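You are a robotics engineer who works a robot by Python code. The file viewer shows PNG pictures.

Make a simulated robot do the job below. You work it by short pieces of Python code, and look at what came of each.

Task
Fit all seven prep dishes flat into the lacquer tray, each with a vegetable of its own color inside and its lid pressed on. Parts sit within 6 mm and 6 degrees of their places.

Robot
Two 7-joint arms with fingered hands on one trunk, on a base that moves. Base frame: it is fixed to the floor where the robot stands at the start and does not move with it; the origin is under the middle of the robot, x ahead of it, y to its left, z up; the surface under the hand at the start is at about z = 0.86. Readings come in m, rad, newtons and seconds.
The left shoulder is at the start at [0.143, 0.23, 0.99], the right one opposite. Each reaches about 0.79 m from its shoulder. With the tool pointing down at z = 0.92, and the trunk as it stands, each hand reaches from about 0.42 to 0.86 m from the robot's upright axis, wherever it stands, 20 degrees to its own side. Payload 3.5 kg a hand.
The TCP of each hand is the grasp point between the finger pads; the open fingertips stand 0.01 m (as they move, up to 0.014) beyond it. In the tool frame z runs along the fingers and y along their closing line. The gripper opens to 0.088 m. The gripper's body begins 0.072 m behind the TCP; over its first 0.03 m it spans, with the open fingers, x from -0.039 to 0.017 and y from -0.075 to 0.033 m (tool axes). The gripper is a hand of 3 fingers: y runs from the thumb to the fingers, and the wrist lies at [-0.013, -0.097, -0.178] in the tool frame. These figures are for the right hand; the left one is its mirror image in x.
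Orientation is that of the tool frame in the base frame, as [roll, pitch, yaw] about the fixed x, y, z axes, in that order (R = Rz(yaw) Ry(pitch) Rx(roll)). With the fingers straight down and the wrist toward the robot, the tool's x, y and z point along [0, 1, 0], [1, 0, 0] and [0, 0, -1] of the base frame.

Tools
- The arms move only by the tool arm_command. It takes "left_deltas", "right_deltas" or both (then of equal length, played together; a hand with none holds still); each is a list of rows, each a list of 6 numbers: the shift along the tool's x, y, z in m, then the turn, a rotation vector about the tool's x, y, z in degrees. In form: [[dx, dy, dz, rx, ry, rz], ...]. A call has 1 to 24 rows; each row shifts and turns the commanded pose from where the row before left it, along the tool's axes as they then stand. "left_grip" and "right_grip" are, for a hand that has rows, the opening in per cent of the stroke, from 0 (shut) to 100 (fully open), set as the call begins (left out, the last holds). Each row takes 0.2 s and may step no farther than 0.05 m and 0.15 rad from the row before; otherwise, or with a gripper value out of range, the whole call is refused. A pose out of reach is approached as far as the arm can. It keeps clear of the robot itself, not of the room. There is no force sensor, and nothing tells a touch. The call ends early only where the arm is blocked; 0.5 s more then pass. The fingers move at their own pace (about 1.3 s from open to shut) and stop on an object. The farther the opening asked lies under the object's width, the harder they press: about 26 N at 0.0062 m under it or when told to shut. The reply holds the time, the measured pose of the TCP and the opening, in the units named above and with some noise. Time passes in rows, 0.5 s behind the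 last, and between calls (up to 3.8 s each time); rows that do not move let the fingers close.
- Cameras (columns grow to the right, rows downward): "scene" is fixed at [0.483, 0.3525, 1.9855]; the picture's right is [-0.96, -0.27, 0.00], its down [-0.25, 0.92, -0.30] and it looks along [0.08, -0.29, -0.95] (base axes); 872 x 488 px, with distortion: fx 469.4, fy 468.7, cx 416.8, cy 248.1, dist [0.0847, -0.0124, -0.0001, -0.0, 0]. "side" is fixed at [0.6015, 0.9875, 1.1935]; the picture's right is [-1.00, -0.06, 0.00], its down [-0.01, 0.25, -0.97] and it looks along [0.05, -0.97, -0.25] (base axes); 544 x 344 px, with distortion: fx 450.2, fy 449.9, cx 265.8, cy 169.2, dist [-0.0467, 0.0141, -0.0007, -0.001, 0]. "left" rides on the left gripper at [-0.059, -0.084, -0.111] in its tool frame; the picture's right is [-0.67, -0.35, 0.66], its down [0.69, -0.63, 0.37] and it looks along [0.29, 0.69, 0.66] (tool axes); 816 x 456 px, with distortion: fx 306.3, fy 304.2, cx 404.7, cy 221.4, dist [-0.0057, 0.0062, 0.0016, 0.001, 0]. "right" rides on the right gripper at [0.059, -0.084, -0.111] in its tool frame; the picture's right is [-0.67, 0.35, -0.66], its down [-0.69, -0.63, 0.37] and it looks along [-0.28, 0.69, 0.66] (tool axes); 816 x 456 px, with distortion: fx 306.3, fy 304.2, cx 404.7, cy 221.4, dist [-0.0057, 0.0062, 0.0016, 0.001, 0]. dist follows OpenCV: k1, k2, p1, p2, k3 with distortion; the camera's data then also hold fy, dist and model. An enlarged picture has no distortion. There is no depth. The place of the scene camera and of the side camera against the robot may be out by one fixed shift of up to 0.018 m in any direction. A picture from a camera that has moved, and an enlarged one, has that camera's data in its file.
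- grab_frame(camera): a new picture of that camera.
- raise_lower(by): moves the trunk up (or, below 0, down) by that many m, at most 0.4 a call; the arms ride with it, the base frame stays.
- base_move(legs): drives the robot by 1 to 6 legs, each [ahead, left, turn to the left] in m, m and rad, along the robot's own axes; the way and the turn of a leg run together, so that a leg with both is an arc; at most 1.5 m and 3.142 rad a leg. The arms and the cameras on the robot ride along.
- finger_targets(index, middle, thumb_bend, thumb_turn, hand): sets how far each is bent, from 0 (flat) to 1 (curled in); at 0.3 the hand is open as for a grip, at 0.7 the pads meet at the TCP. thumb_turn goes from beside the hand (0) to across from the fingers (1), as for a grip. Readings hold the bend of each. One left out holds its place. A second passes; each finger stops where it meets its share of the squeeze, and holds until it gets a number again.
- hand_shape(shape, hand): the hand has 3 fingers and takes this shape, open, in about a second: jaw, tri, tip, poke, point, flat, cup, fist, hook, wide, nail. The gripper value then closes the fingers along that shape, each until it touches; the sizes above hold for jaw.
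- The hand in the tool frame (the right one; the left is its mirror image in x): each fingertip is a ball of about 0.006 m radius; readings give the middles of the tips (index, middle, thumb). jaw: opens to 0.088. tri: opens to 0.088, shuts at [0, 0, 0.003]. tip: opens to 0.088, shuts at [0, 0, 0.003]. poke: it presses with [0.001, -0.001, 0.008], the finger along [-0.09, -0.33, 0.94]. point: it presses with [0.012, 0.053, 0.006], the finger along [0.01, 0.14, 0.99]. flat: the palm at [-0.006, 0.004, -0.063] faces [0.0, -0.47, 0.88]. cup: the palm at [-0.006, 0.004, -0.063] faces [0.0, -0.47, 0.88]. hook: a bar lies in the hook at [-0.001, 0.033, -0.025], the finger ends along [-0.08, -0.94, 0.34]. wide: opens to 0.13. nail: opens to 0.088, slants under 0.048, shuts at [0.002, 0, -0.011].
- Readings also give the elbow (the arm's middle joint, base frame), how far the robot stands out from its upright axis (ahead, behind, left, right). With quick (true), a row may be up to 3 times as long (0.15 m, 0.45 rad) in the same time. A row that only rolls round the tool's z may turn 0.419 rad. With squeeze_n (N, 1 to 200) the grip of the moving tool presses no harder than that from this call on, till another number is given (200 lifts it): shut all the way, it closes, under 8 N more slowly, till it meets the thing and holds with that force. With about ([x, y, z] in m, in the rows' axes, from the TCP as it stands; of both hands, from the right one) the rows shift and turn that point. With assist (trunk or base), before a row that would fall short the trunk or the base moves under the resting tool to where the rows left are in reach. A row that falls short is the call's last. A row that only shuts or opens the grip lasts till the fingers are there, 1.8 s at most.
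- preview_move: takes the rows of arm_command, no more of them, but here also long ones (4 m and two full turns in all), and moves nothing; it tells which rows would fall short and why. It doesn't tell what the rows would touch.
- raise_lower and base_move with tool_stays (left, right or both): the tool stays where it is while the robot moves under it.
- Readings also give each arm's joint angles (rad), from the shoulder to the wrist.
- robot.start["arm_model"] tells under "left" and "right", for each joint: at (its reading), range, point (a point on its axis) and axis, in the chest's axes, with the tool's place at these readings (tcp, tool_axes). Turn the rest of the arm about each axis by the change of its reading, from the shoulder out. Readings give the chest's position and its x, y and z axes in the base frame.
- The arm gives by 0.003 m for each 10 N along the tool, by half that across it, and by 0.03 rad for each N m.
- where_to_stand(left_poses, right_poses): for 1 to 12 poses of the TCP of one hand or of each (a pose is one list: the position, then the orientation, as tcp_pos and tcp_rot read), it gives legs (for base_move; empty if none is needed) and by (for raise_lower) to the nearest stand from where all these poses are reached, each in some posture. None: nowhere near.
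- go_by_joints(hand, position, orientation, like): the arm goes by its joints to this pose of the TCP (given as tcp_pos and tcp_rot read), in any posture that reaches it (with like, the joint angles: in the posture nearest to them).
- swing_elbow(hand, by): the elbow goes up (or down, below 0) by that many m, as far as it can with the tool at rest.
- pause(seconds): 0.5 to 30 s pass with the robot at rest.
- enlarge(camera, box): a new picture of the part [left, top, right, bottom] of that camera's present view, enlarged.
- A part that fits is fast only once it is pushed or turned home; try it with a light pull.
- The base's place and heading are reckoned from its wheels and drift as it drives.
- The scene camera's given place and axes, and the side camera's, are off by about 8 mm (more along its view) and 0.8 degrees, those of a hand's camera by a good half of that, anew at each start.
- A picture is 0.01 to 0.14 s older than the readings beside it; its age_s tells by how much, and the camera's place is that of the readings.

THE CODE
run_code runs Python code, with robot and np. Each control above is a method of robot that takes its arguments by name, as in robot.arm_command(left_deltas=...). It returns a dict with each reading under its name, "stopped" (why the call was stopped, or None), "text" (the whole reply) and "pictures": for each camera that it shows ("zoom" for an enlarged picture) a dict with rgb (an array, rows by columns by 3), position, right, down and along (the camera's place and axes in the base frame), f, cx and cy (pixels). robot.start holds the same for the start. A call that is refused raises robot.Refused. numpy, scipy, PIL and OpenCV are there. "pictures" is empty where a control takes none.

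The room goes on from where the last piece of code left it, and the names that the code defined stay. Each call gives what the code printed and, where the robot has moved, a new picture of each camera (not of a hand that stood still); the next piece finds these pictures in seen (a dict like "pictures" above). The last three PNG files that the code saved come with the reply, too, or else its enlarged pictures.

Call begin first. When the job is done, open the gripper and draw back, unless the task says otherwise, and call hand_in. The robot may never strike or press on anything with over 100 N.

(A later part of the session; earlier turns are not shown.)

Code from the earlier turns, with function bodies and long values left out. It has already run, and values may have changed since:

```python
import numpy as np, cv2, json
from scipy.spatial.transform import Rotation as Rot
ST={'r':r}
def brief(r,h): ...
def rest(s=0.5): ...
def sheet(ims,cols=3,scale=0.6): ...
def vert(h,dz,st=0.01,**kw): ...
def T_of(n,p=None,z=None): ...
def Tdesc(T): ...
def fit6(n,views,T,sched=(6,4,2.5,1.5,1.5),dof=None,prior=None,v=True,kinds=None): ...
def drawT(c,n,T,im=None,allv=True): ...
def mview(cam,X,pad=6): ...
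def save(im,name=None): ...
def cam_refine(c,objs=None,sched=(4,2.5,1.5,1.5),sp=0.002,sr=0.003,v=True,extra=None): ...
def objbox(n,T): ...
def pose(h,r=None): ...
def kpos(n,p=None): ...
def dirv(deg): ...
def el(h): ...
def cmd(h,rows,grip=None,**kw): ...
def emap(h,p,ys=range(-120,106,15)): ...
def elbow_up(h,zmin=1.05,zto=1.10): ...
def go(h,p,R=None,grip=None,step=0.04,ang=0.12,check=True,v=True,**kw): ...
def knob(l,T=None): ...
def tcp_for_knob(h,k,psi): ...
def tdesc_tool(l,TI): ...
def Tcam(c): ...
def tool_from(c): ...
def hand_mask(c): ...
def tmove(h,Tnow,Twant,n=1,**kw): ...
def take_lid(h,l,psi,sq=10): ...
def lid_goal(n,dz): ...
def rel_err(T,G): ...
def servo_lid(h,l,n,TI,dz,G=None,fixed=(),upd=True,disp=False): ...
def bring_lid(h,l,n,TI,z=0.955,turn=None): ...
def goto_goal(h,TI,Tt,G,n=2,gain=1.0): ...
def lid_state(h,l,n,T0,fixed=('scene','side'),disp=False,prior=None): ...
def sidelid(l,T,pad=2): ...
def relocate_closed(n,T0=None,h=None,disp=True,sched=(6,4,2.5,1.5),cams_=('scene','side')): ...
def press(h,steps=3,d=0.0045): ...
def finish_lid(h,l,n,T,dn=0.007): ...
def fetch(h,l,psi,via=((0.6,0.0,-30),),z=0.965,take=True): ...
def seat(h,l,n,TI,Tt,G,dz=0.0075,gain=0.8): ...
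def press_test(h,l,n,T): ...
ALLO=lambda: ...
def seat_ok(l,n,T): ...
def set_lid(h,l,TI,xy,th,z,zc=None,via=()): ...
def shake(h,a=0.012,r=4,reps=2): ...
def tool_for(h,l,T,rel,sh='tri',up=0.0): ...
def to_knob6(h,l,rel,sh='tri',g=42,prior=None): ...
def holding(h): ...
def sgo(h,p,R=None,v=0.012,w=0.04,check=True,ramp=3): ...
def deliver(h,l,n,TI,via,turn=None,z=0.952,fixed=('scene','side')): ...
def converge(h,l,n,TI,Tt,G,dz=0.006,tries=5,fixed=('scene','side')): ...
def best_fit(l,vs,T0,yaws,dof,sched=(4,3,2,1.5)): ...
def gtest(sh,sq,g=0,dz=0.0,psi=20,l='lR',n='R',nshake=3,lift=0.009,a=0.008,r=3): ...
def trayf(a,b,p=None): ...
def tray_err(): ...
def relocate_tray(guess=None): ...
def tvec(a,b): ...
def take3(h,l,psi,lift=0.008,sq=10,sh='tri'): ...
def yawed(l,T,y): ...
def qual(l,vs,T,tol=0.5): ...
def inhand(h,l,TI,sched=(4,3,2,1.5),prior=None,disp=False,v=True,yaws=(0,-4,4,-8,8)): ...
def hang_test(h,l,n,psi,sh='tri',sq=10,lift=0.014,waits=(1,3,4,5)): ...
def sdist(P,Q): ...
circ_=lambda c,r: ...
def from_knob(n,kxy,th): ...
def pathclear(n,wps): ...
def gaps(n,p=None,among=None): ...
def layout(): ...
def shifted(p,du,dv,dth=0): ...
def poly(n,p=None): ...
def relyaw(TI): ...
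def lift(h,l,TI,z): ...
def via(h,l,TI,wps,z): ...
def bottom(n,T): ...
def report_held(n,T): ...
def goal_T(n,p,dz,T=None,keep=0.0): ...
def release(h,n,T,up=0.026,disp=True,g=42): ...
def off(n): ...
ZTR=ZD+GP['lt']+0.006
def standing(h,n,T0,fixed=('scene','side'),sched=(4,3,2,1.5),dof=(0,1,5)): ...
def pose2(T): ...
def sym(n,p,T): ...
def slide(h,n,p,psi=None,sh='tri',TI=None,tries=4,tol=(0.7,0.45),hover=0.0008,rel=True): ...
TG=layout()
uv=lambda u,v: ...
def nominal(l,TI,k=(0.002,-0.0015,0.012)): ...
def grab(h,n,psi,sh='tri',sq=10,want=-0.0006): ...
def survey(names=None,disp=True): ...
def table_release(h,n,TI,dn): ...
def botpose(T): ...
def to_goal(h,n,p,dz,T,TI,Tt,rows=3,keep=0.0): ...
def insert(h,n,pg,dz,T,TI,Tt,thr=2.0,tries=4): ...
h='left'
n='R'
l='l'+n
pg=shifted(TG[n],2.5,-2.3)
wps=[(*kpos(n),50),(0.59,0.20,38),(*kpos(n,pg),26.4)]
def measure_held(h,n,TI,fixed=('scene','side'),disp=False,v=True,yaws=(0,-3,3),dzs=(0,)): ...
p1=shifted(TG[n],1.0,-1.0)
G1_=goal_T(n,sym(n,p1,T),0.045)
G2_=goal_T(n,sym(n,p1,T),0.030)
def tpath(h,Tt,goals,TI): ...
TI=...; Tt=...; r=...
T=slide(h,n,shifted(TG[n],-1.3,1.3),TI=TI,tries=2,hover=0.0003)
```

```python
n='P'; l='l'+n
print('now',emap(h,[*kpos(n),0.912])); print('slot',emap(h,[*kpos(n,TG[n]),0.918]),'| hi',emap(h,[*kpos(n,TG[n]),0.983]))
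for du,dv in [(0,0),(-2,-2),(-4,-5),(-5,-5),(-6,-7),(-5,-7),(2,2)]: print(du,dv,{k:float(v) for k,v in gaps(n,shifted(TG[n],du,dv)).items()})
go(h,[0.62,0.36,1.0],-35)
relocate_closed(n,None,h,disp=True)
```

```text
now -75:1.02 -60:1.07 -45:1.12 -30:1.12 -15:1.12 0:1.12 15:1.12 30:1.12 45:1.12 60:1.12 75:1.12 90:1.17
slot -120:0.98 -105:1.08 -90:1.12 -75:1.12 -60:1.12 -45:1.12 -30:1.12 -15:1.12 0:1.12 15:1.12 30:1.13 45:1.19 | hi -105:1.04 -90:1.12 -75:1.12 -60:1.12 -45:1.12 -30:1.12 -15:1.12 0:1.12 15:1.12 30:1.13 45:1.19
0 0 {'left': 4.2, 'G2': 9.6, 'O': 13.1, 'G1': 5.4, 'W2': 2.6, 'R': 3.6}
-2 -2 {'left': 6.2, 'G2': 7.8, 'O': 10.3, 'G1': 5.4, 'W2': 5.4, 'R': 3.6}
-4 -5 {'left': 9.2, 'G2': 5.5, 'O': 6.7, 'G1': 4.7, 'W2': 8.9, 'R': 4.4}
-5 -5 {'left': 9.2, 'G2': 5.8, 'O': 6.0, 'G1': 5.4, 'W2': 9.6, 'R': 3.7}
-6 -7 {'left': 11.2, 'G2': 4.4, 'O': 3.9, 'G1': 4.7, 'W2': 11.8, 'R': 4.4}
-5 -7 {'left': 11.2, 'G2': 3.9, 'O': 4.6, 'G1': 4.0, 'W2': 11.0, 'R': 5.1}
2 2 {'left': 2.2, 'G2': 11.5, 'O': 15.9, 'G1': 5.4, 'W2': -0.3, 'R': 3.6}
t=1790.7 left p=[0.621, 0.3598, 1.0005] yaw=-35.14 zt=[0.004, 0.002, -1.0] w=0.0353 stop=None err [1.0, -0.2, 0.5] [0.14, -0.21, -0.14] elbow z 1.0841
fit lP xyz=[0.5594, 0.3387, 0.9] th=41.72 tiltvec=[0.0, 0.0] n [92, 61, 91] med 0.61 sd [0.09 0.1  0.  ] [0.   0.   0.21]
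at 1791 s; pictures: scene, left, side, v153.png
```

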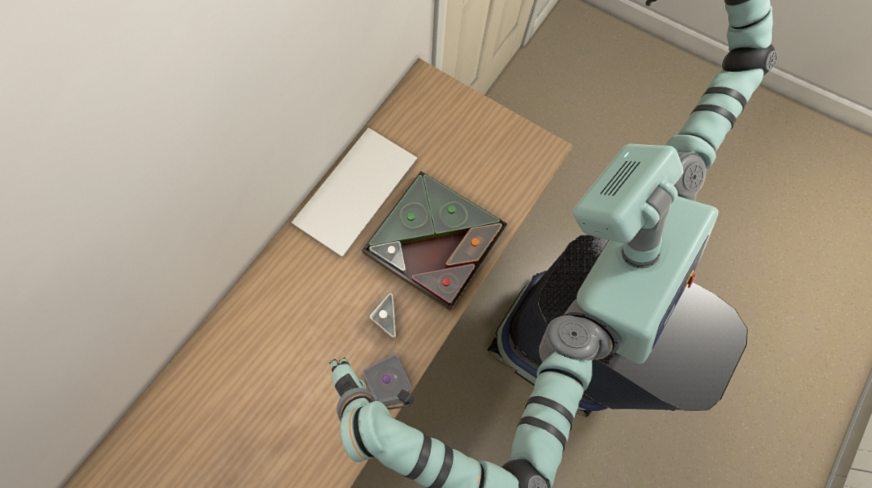

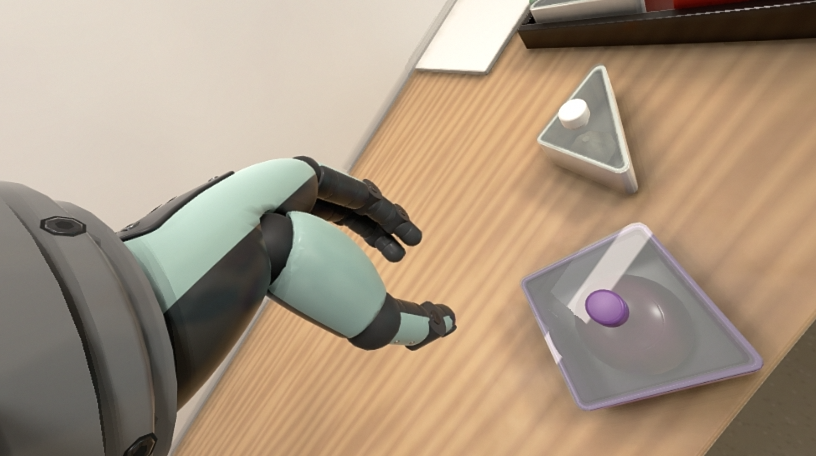

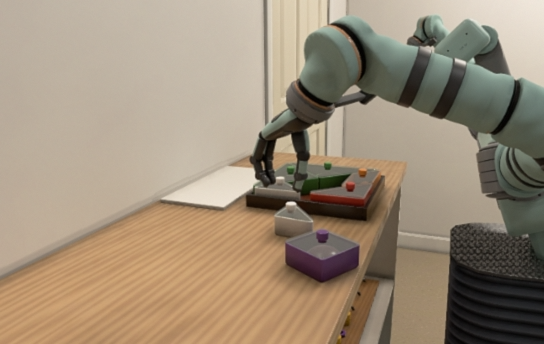

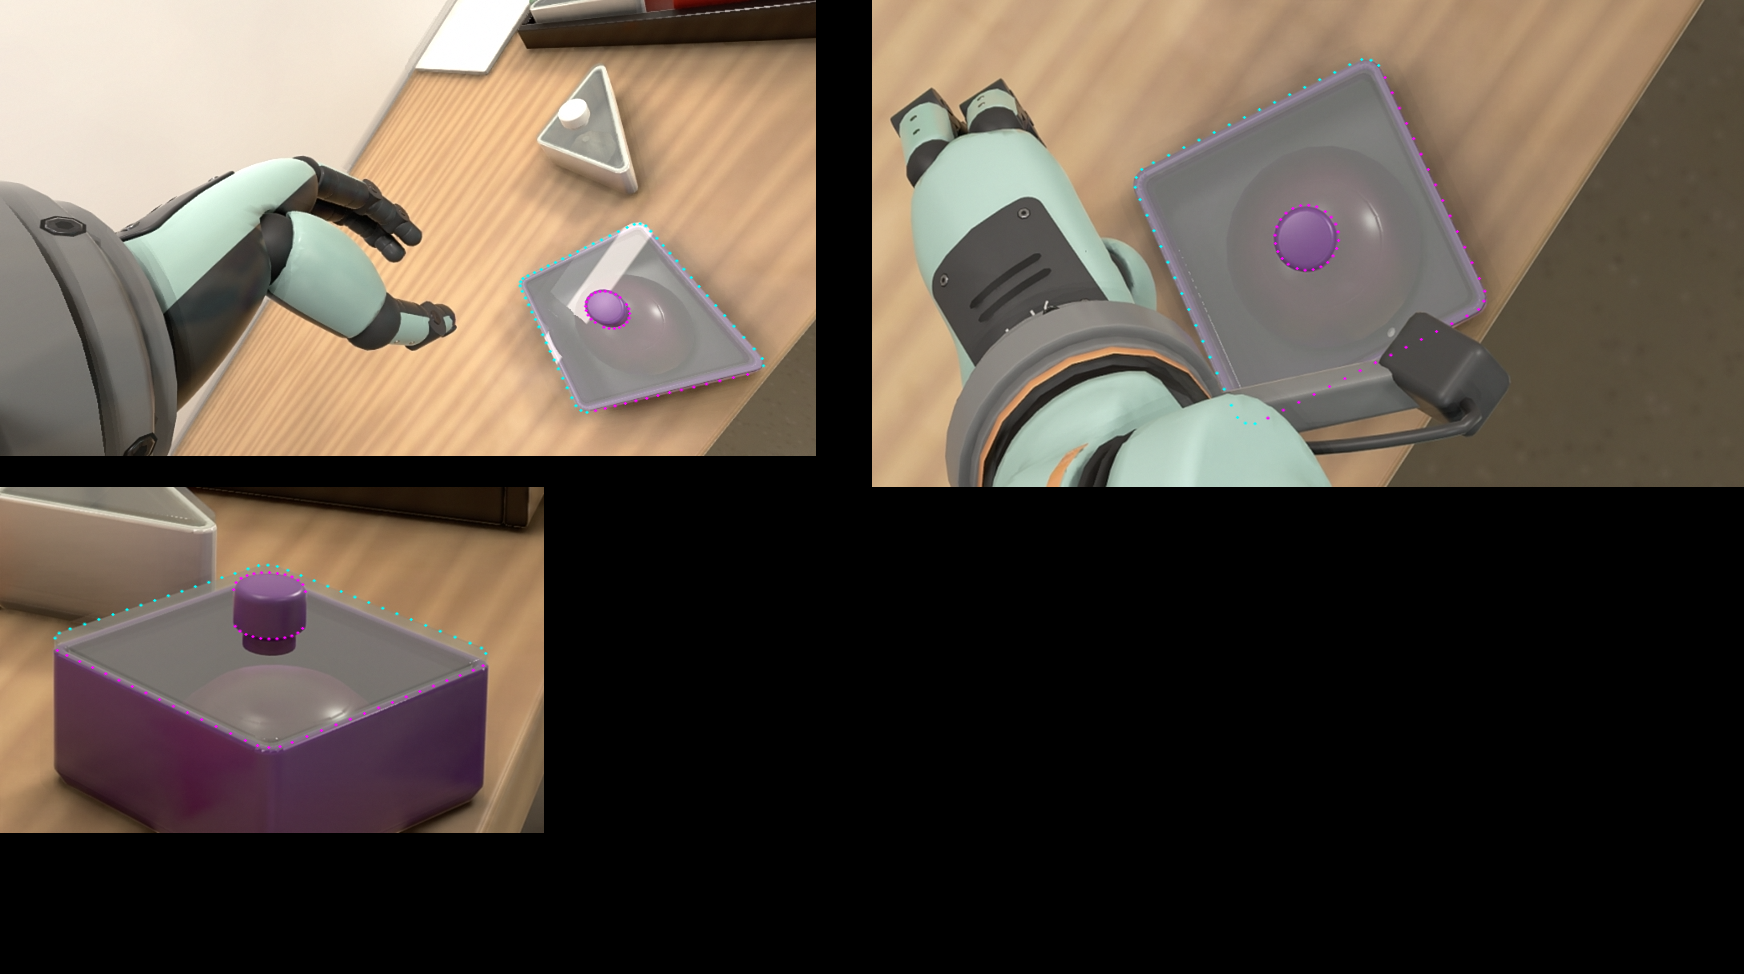

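```python
psi=-12
pg=shifted(TG[n],-3,-3.8); pg[2]-=np.pi/2; print({k:float(v) for k,v in gaps(n,pg).items()},np.degrees(pg[2]))
wps=[(*kpos(n),41.7),(0.565,0.18,26.4),(*kpos(n,pg),26.4)]; pathclear(n,wps)
go(h,[*tcp_for_knob(h,knob(l),psi),0.96],psi); print(el(h))
TI=grab(h,n,psi); vert(h,0.005,0.002); holding(h); TI=inhand(h,l,TI,yaws=(0,))
T,TI,Tt=measure_held(h,n,TI,disp=True); report_held(n,T)
```

```text
{'left': 8.0, 'G2': 6.3, 'O': 8.3, 'G1': 4.8, 'W2': 7.4, 'R': 4.2} 26.432614600682754
[ 0.559  0.339 41.7  ] -> [ 0.565  0.18  26.4  ] {'R': 14, 'kW1': -17, 'W1': -40}
[ 0.565  0.18  26.4  ] -> [ 0.558  0.041 26.4  ] {'G1': 5, 'G2': 6, 'kR': 9, 'R': -48, 'O': 8, 'kW1': -1, 'W1': -20, 'kW2': 10, 'W2': -20}
t=1792.0 left p=[0.5592, 0.3398, 0.9631] yaw=-11.59 zt=[0.001, 0.006, -1.0] w=0.0353 stop=None err [-1.3, 0.7, 3.1] [0.34, -0.04, 0.41] elbow z 1.1032
elbow=[0.1913, 0.4496, 1.1032] q=[1.625, 2.454, -1.126, 2.016, 2.288, -1.19, 0.52]
last correction [-0.1 -0.5 -0.2]
    knob base in tool [0.2, -0.5, 11.8] normal tilt(deg) [0.15, -0.01] yaw 53.80 q 64 0 [[-6.7, 23.7], [7.4, 24.5], [0.0, -24.5]] 0.0353
    knob base in tool [0.2, -0.8, 11.7] normal tilt(deg) [0.14, -0.02] yaw 53.75 q 64 0 [[-6.7, 23.7], [7.4, 24.5], [0.0, -24.5]] 0.0368
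    knob base in tool [-0.6, -0.8, 11.7] normal tilt(deg) [0.14, -0.03] yaw 53.84 q 64 0 [[-6.7, 23.7], [7.4, 24.5], [-0.6, -24.8]] 0.0368
    knob base in tool [-0.8, 1.3, 12.0] normal tilt(deg) [-0.55, 0.06] yaw 53.71 q 54 0 [[-7.5, 15.5], [6.6, 17.2], [0.4, -12.3]] 0.0164
    knob base in tool [-0.6, 2.9, 12.7] normal tilt(deg) [-1.08, -0.66] yaw 53.18 q 51 0 [[-8.2, 14.8], [6.6, 17.2], [0.2, -8.5]] 0.0108
  held xyz=[0.5626, 0.339, 0.9017] th=41.47 tiltvec=[-0.18, 0.41] [125, 124, 121, 127] 
      knob base in tool [-0.4, 3.1, 11.7] normal tilt(deg) [-0.14, -0.1] yaw 53.45 0.0108 [[-8.2, 14.8], [6.7, 16.4], [-0.1, -8.5]]
   bottom z 0.8593..0.8601 gaps(bottom) {'near': -27.4, 'left': -273.8} gaps(top) {'near': -27.2, 'left': -274.0}
at 1803 s; pictures: scene, left, side, v154.png
```

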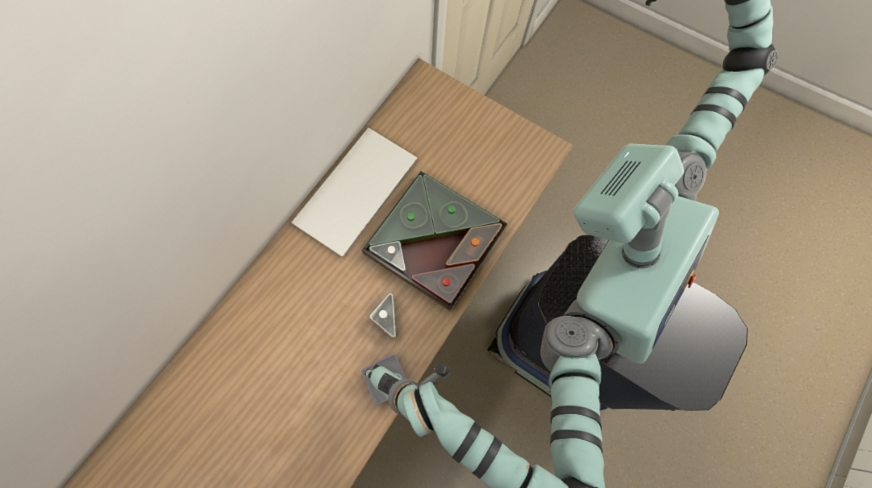

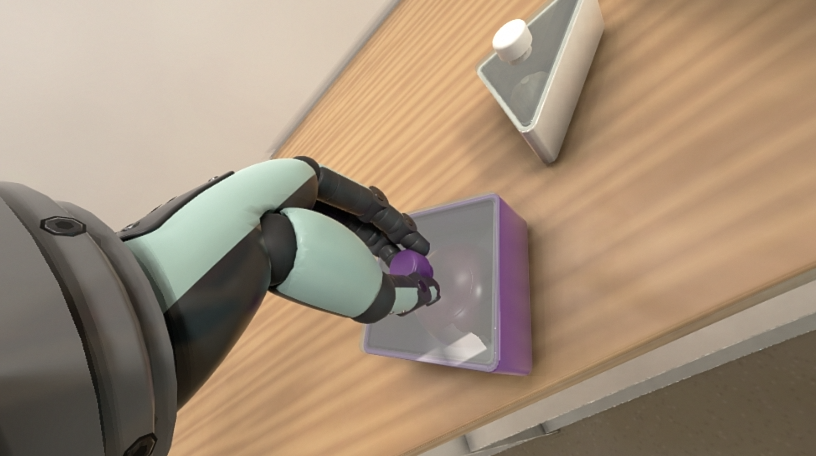

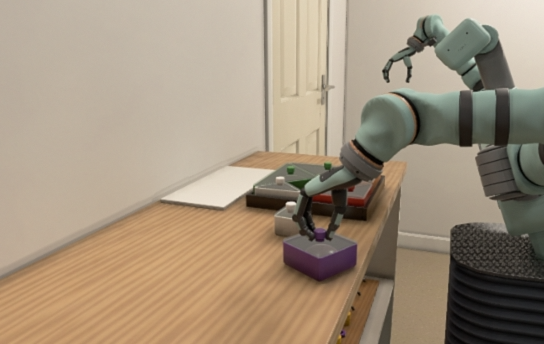

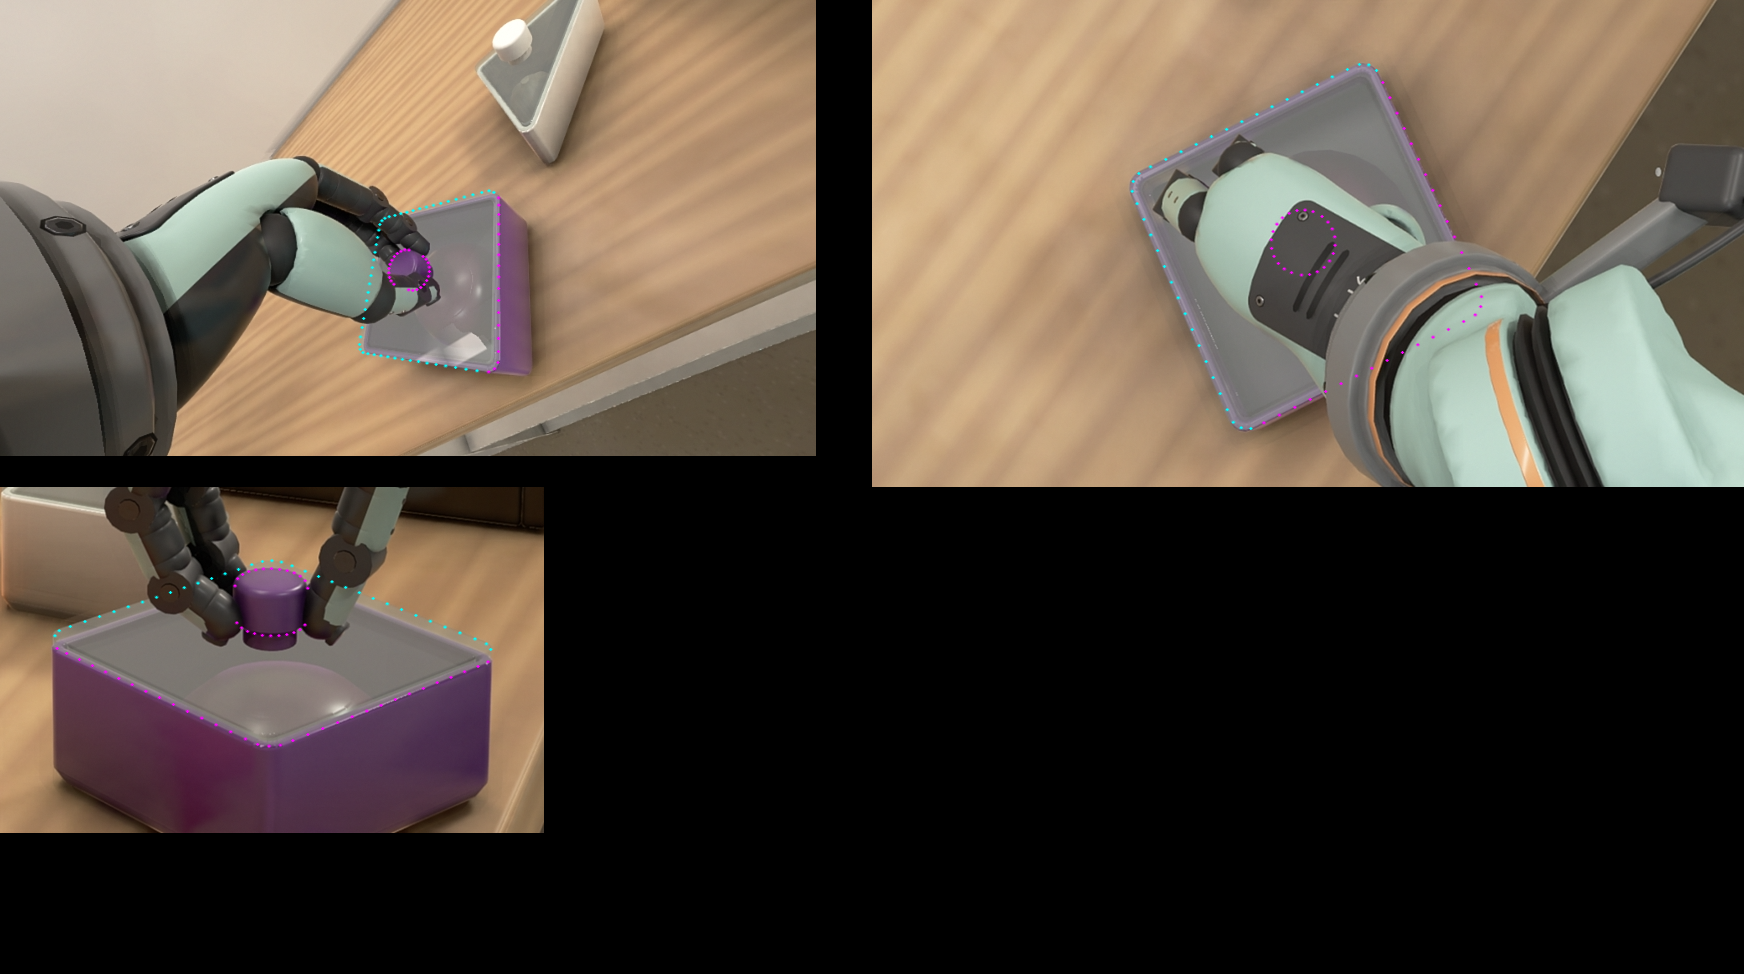

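```python
sgo(h,pose(h)[0]+[0.015,-0.015,0.012],None,v=0.008,ramp=1)
sgo(h,np.r_[pose(h)[0][:2],0.982],None,v=0.012,ramp=2); TI=inhand(h,l,TI,sched=(7,5,3,2,1.5),yaws=(0,))
k=TI[:3,3]
wps2=[(0.562,0.18,26.4),(*(np.array(kpos(n,pg))-k[1]*dirv(-27)-k[0]*dirv(63)),26.4)]
TI=via(h,l,TI,wps2,0.982)
T,TI,Tt=measure_held(h,n,TI,disp=True,dzs=(0,0.002,-0.002)); report_held(n,T); print(el(h))
```

```text
knob base in tool [-0.1, 3.0, 12.8] normal tilt(deg) [-0.07, -0.35] yaw 53.59 q 54 0 [[-6.7, 14.1], [6.7, 16.4], [-0.1, -8.5]] 0.0107
    knob base in tool [0.1, 2.6, 12.7] normal tilt(deg) [0.3, -0.88] yaw 53.78 q 51 0 [[-6.9, 13.5], [7.2, 15.5], [-0.1, -8.5]] 0.0107
    knob base in tool [1.1, 2.7, 15.5] normal tilt(deg) [1.26, -3.18] yaw 52.63 q 42 0 [[-6.8, 12.8], [7.2, 15.5], [1.0, -9.3]] 0.0118
  held xyz=[0.5572, 0.0398, 0.9699] th=24.85 tiltvec=[-0.62, -0.12] [78, 93, 92, 93, 92, 92, 93, 68, 92, 68] 
      knob base in tool [0.4, 2.4, 12.1] normal tilt(deg) [-0.34, 0.18] yaw 52.25 0.0118 [[-6.8, 12.8], [7.2, 15.5], [1.0, -9.3]]
   bottom z 0.9273..0.9284 gaps(bottom) {'left': 10.0, 'G2': 4.9, 'O': 7.7, 'G1': 2.6, 'W2': 8.1, 'R': 4.6} gaps(top) {'left': 9.6, 'G2': 5.4, 'O': 7.8, 'G1': 3.0, 'W2': 8.0, 'R': 4.2}
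elbow=[0.434, 0.3664, 1.0513] q=[1.784, 1.515, -0.724, 2.161, 2.131, -1.888, 1.566]
at 1813 s; pictures: scene, left, side, v155.png
```

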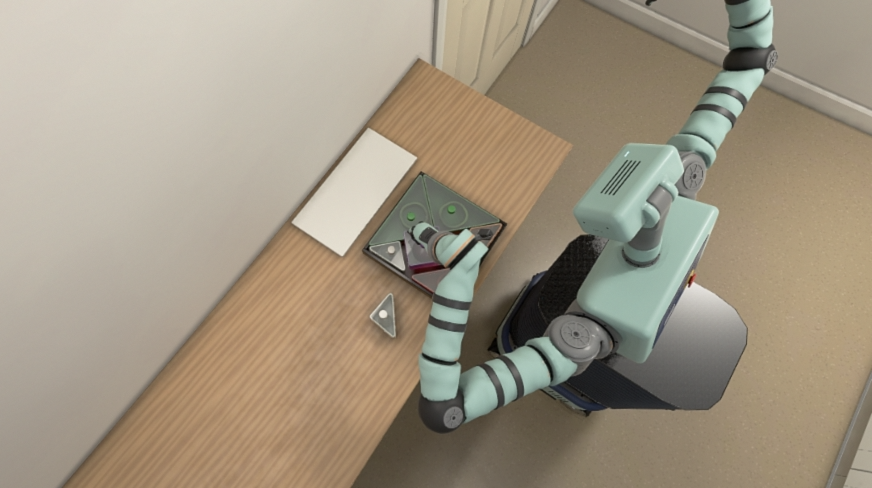

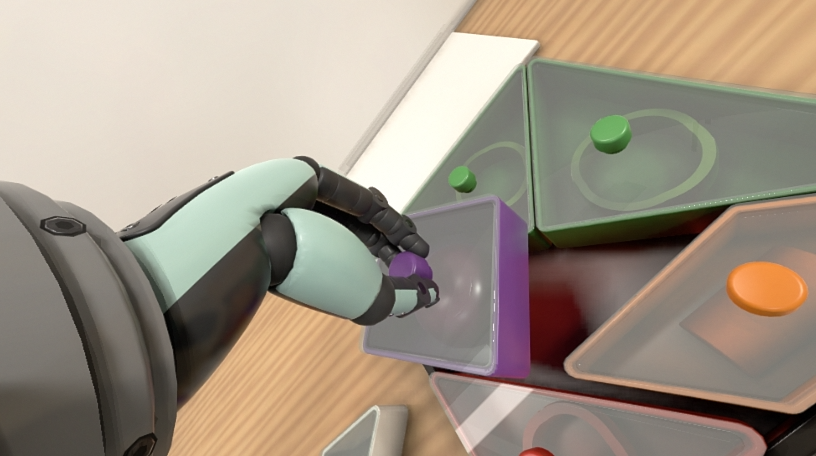

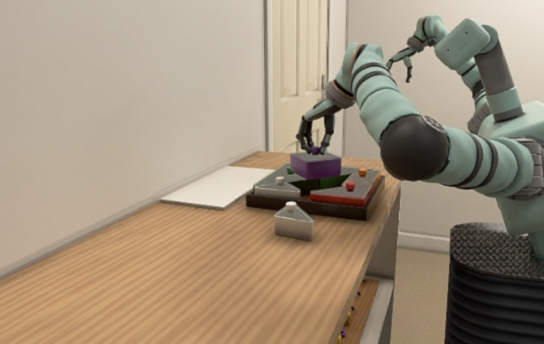

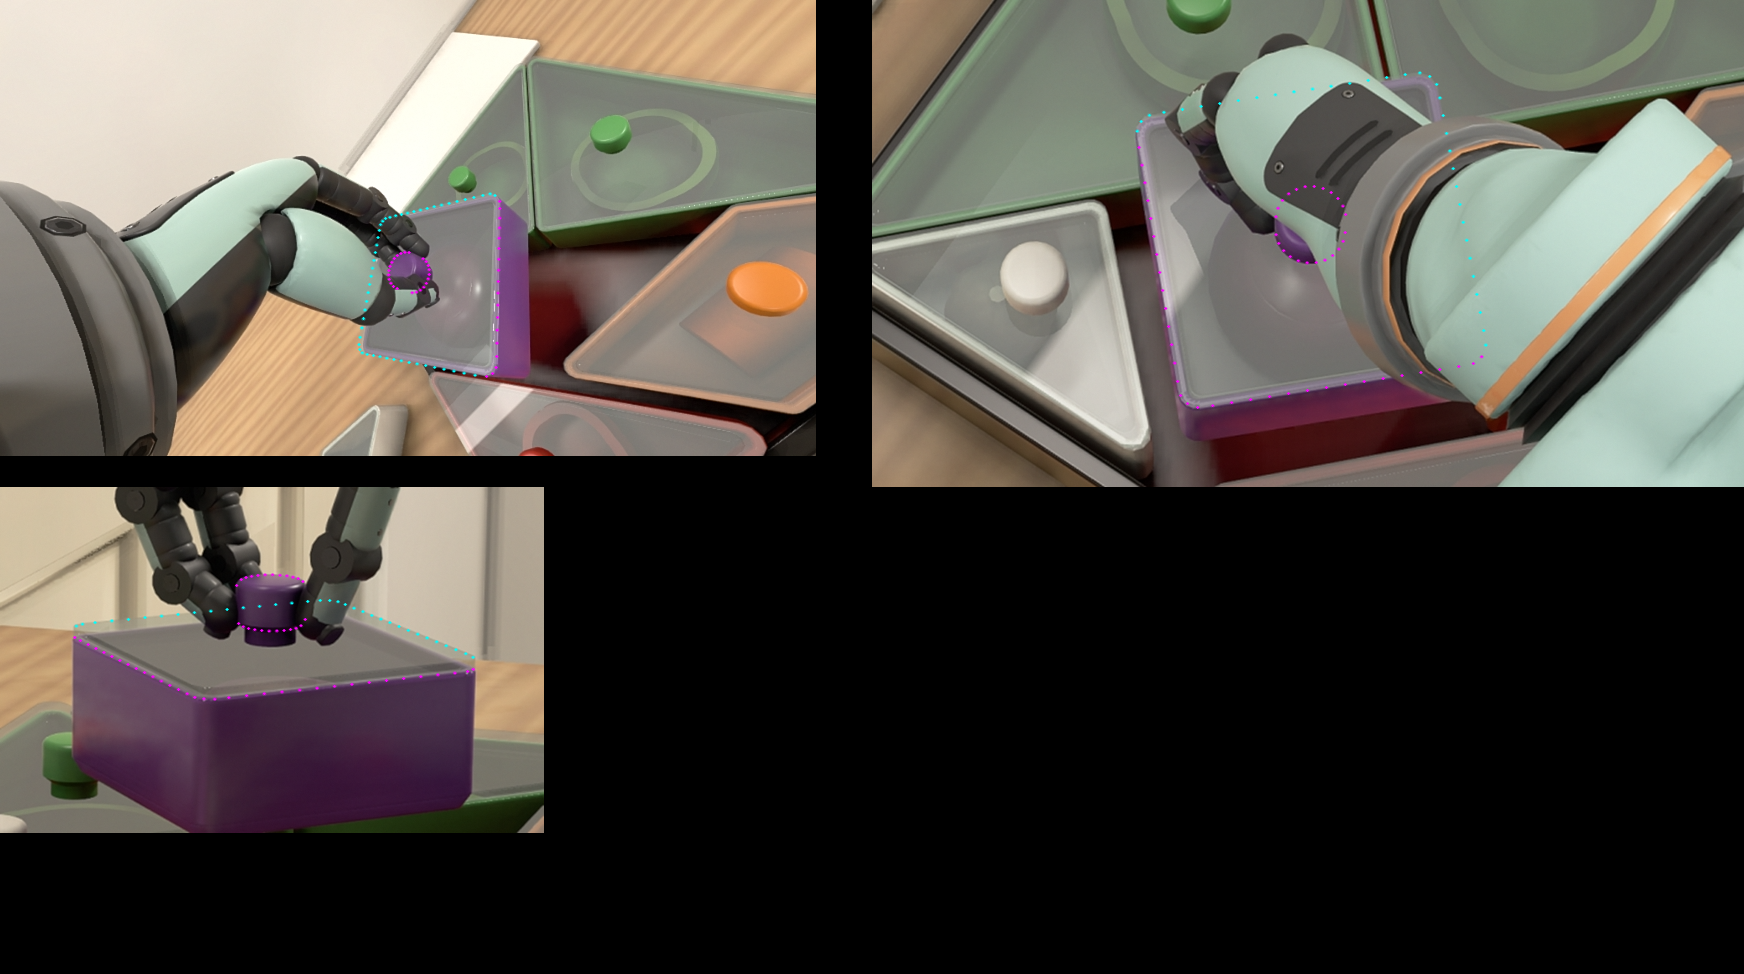

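```python
elbow_up(h,1.08,1.11)
T,TI,Tt=measure_held(h,n,TI,yaws=(0,))
okk,T,TI,Tt=insert(h,n,pg,0.046,T,TI,Tt,thr=2.5); print(okk)
if okk:
    to_goal(h,n,pg,0.004,T,TI,Tt,5); T,TI,Tt=measure_held(h,n,TI,yaws=(0,)); report_held(n,T)
    if np.degrees(np.arccos(T[2,2]))<3.5:
        G=to_goal(h,n,shifted(TG[n],-0.5,-1),-0.0003,T,TI,Tt,3); T,TI,Tt=measure_held(h,n,TI,yaws=(0,),disp=True); report_held(n,T)
print(el(h))
```

```text
elbow 1.051 -> 1.106
  held xyz=[0.557, 0.0396, 0.97] th=26.19 tiltvec=[-0.69, -0.35] [91, 91] 
      knob base in tool [0.2, 2.3, 12.0] normal tilt(deg) [-0.28, 0.42] yaw 53.59 0.0119 [[-6.8, 12.8], [7.2, 15.5], [-0.1, -9.4]]
  held xyz=[0.5584, 0.0416, 0.9526] th=26.56 tiltvec=[-0.35, 0.05] [114, 114] 
      knob base in tool [-0.1, 2.1, 12.0] normal tilt(deg) [-0.53, 0.36] yaw 54.05 0.0119 [[-6.8, 12.8], [7.2, 15.5], [-0.1, -9.4]]
   bottom z 0.9102..0.9109 gaps(bottom) {'left': 7.7, 'G2': 6.4, 'O': 8.6, 'G1': 4.9, 'W2': 7.1, 'R': 4.1} gaps(top) {'left': 7.5, 'G2': 6.7, 'O': 8.7, 'G1': 5.1, 'W2': 6.9, 'R': 3.9}
  held xyz=[0.5581, 0.0426, 0.9297] th=25.50 tiltvec=[-0.25, -0.09] [100, 100] 
      knob base in tool [0.6, 2.6, 12.7] normal tilt(deg) [-0.48, 0.49] yaw 52.86 0.0119 [[-6.8, 12.8], [7.2, 15.5], [-0.1, -9.4]]
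   bottom z 0.8875..0.8879 gaps(bottom) {'left': 6.8, 'G2': 7.8, 'O': 9.4, 'G1': 5.3, 'W2': 6.3, 'R': 2.7} gaps(top) {'left': 6.7, 'G2': 8.0, 'O': 9.4, 'G1': 5.5, 'W2': 6.3, 'R': 2.5}
True
  held xyz=[0.5578, 0.0412, 0.9102] th=26.20 tiltvec=[0.31, 0.7] [94, 94] 
      knob base in tool [0.5, 2.3, 12.7] normal tilt(deg) [-0.72, 0.06] yaw 52.63 0.0119 [[-6.8, 12.8], [7.2, 15.5], [-0.1, -9.4]]
   bottom z 0.8674..0.8689 gaps(bottom) {'left': 8.0, 'G2': 6.6, 'O': 7.8, 'G1': 5.3, 'W2': 7.8, 'R': 3.6} gaps(top) {'left': 8.1, 'G2': 6.4, 'O': 8.2, 'G1': 4.8, 'W2': 7.5, 'R': 4.1}
  held xyz=[0.561, 0.0426, 0.9069] th=26.88 tiltvec=[-2.21, -1.95] [82, 76] 
      knob base in tool [1.1, 2.4, 12.4] normal tilt(deg) [-1.79, 2.93] yaw 52.76 0.0119 [[-6.8, 12.8], [7.2, 15.5], [-0.1, -9.4]]
   bottom z 0.8623..0.8674 gaps(bottom) {'left': 6.8, 'G2': 6.9, 'O': 11.8, 'G1': 2.7, 'W2': 3.7, 'R': 6.1} gaps(top) {'left': 5.7, 'G2': 8.2, 'O': 11.3, 'G1': 4.8, 'W2': 4.2, 'R': 4.0}
elbow=[0.4061, 0.3754, 1.0864] q=[2.183, 1.635, -1.435, 2.281, 1.85, -1.463, 1.501]
at 1822 s; pictures: scene, left, side, v156.png
```

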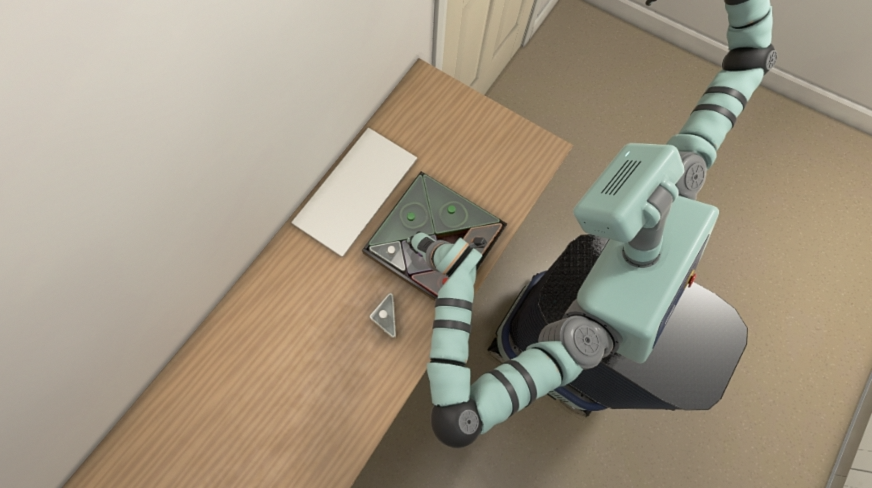

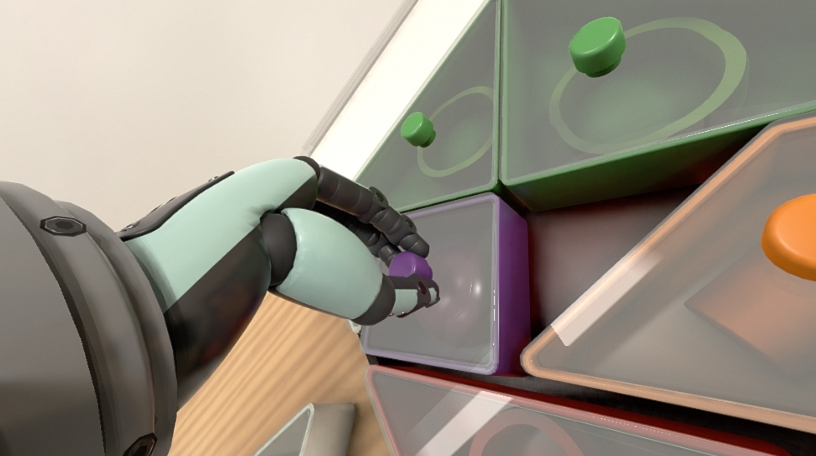

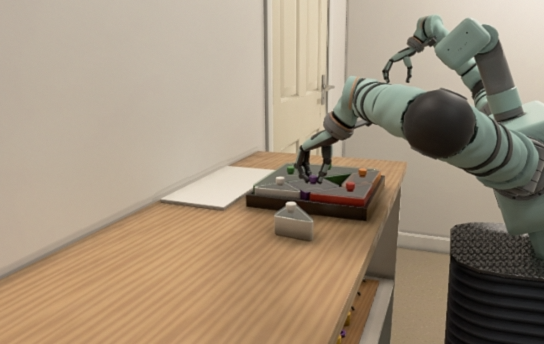

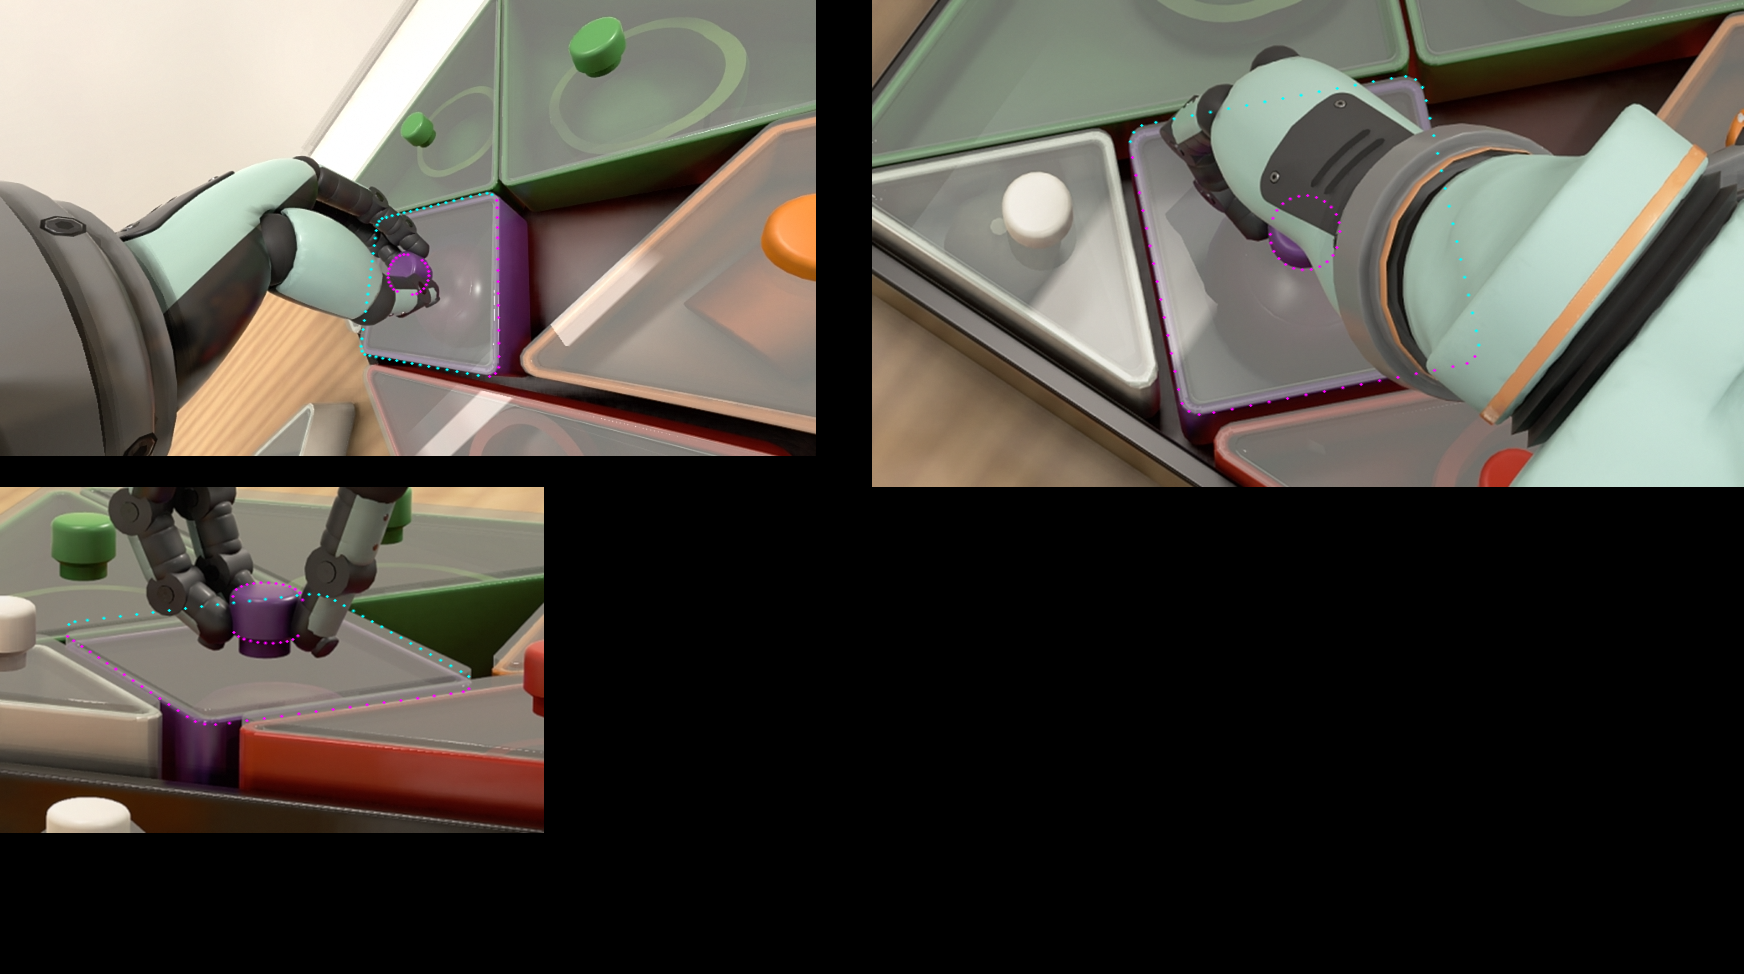

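```python
T=T_of(l,pose2(T),ZTR); TI=np.linalg.inv(Tt)@T
T=slide(h,n,shifted(TG[n],1.8,1.2),TI=TI,tries=2,hover=0.0003)
vert(h,0.05); go(h,[0.70,0.26,0.99],-10); survey()
```

```text
slide 0 err [-2.7 -2.8] 0.28 z 0.7 tilt [-1.7  2. ] {'left': 5.8, 'G2': 8.1, 'O': 11.2, 'G1': 4.9, 'W2': 4.4, 'R': 4.0}
  slide 1 err [0.6 0.6] -0.34 z 0.7 tilt [-1.5  1.5] {'left': 2.4, 'G2': 11.4, 'O': 16.3, 'G1': 4.8, 'W2': -0.6, 'R': 3.9}
fit lP xyz=[0.5655, 0.0439, 0.906] th=27.25 tiltvec=[0.0, 0.0] n [73, 23, 55] med 0.99 sd [0.14 0.14 0.  ] [0.   0.   0.31]
P off place: fwd 3.1 left 1.1 turn 0.82 {'left': 3.1, 'G2': 10.9, 'O': 15.6, 'G1': 3.6, 'W2': -0.5, 'R': 4.7}
t=1830.7 left p=[0.7018, 0.2628, 0.9889] yaw=-10.21 zt=[0.007, -0.006, -1.0] w=0.0384 stop=None err [1.8, 2.8, -1.1] [-0.36, -0.38, -0.21] elbow z 1.0747
tray [ 0.5429 -0.0134] -18.6
fit lG2 xyz=[0.5183, -0.0911, 0.906] th=-18.45 tiltvec=[0.0, 0.0] n [128, 91] med 0.93 sd [0.14 0.1  0.  ] [0.   0.   0.09]
fit lO xyz=[0.4469, -0.0164, 0.906] th=-109.90 tiltvec=[0.0, 0.0] n [98, 76] med 0.62 sd [0.1  0.14 0.  ] [0.   0.   0.14]
fit lG1 xyz=[0.6202, -0.0417, 0.906] th=71.49 tiltvec=[0.0, 0.0] n [128, 50] med 0.58 sd [0.08 0.17 0.  ] [0.   0.   0.08]
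fit lW2 xyz=[0.635, 0.0612, 0.906] th=161.40 tiltvec=[0.0, 0.0] n [56, 37] med 0.49 sd [0.16 0.13 0.  ] [0.   0.   0.27]
fit lR xyz=[0.4912, 0.0896, 0.906] th=26.28 tiltvec=[0.0, 0.0] n [99, 82] med 0.62 sd [0.11 0.11 0.  ] [0.   0.   0.14]
fit lP xyz=[0.5656, 0.0438, 0.906] th=26.75 tiltvec=[0.0, 0.0] n [92, 56] med 0.69 sd [0.11 0.13 0.  ] [0.   0.   0.28]
G2 off place: fwd 1.4 left -0.9 turn 0.15 {'far': 9.9, 'near': 13.0, 'right': 0.2, 'O': 2.0, 'G1': 2.3, 'P': 10.8}
O off place: fwd 0.6 left -3.3 turn -1.30 {'near': 0.1, 'right': 8.2, 'G2': 2.0, 'R': 7.0, 'P': 16.0}
G1 off place: fwd 1.7 left -2.2 turn 0.09 {'far': -0.5, 'left': 13.6, 'right': 9.2, 'G2': 2.3, 'W2': 2.7, 'P': 4.0}
W2 off place: fwd 3.0 left -0.7 turn 0.00 {'far': 7.4, 'left': 1.7, 'G1': 2.7, 'P': 0.9}
R off place: fwd -1.3 left 0.5 turn -0.12 {'near': -0.1, 'left': 0.7, 'O': 7.0, 'P': 5.1}
P off place: fwd 3.2 left 1.0 turn 0.35 {'left': 3.2, 'G2': 10.8, 'O': 16.0, 'G1': 4.0, 'W2': 0.9, 'R': 5.1}
at 1831 s; pictures: scene, left, side, v157.png
```

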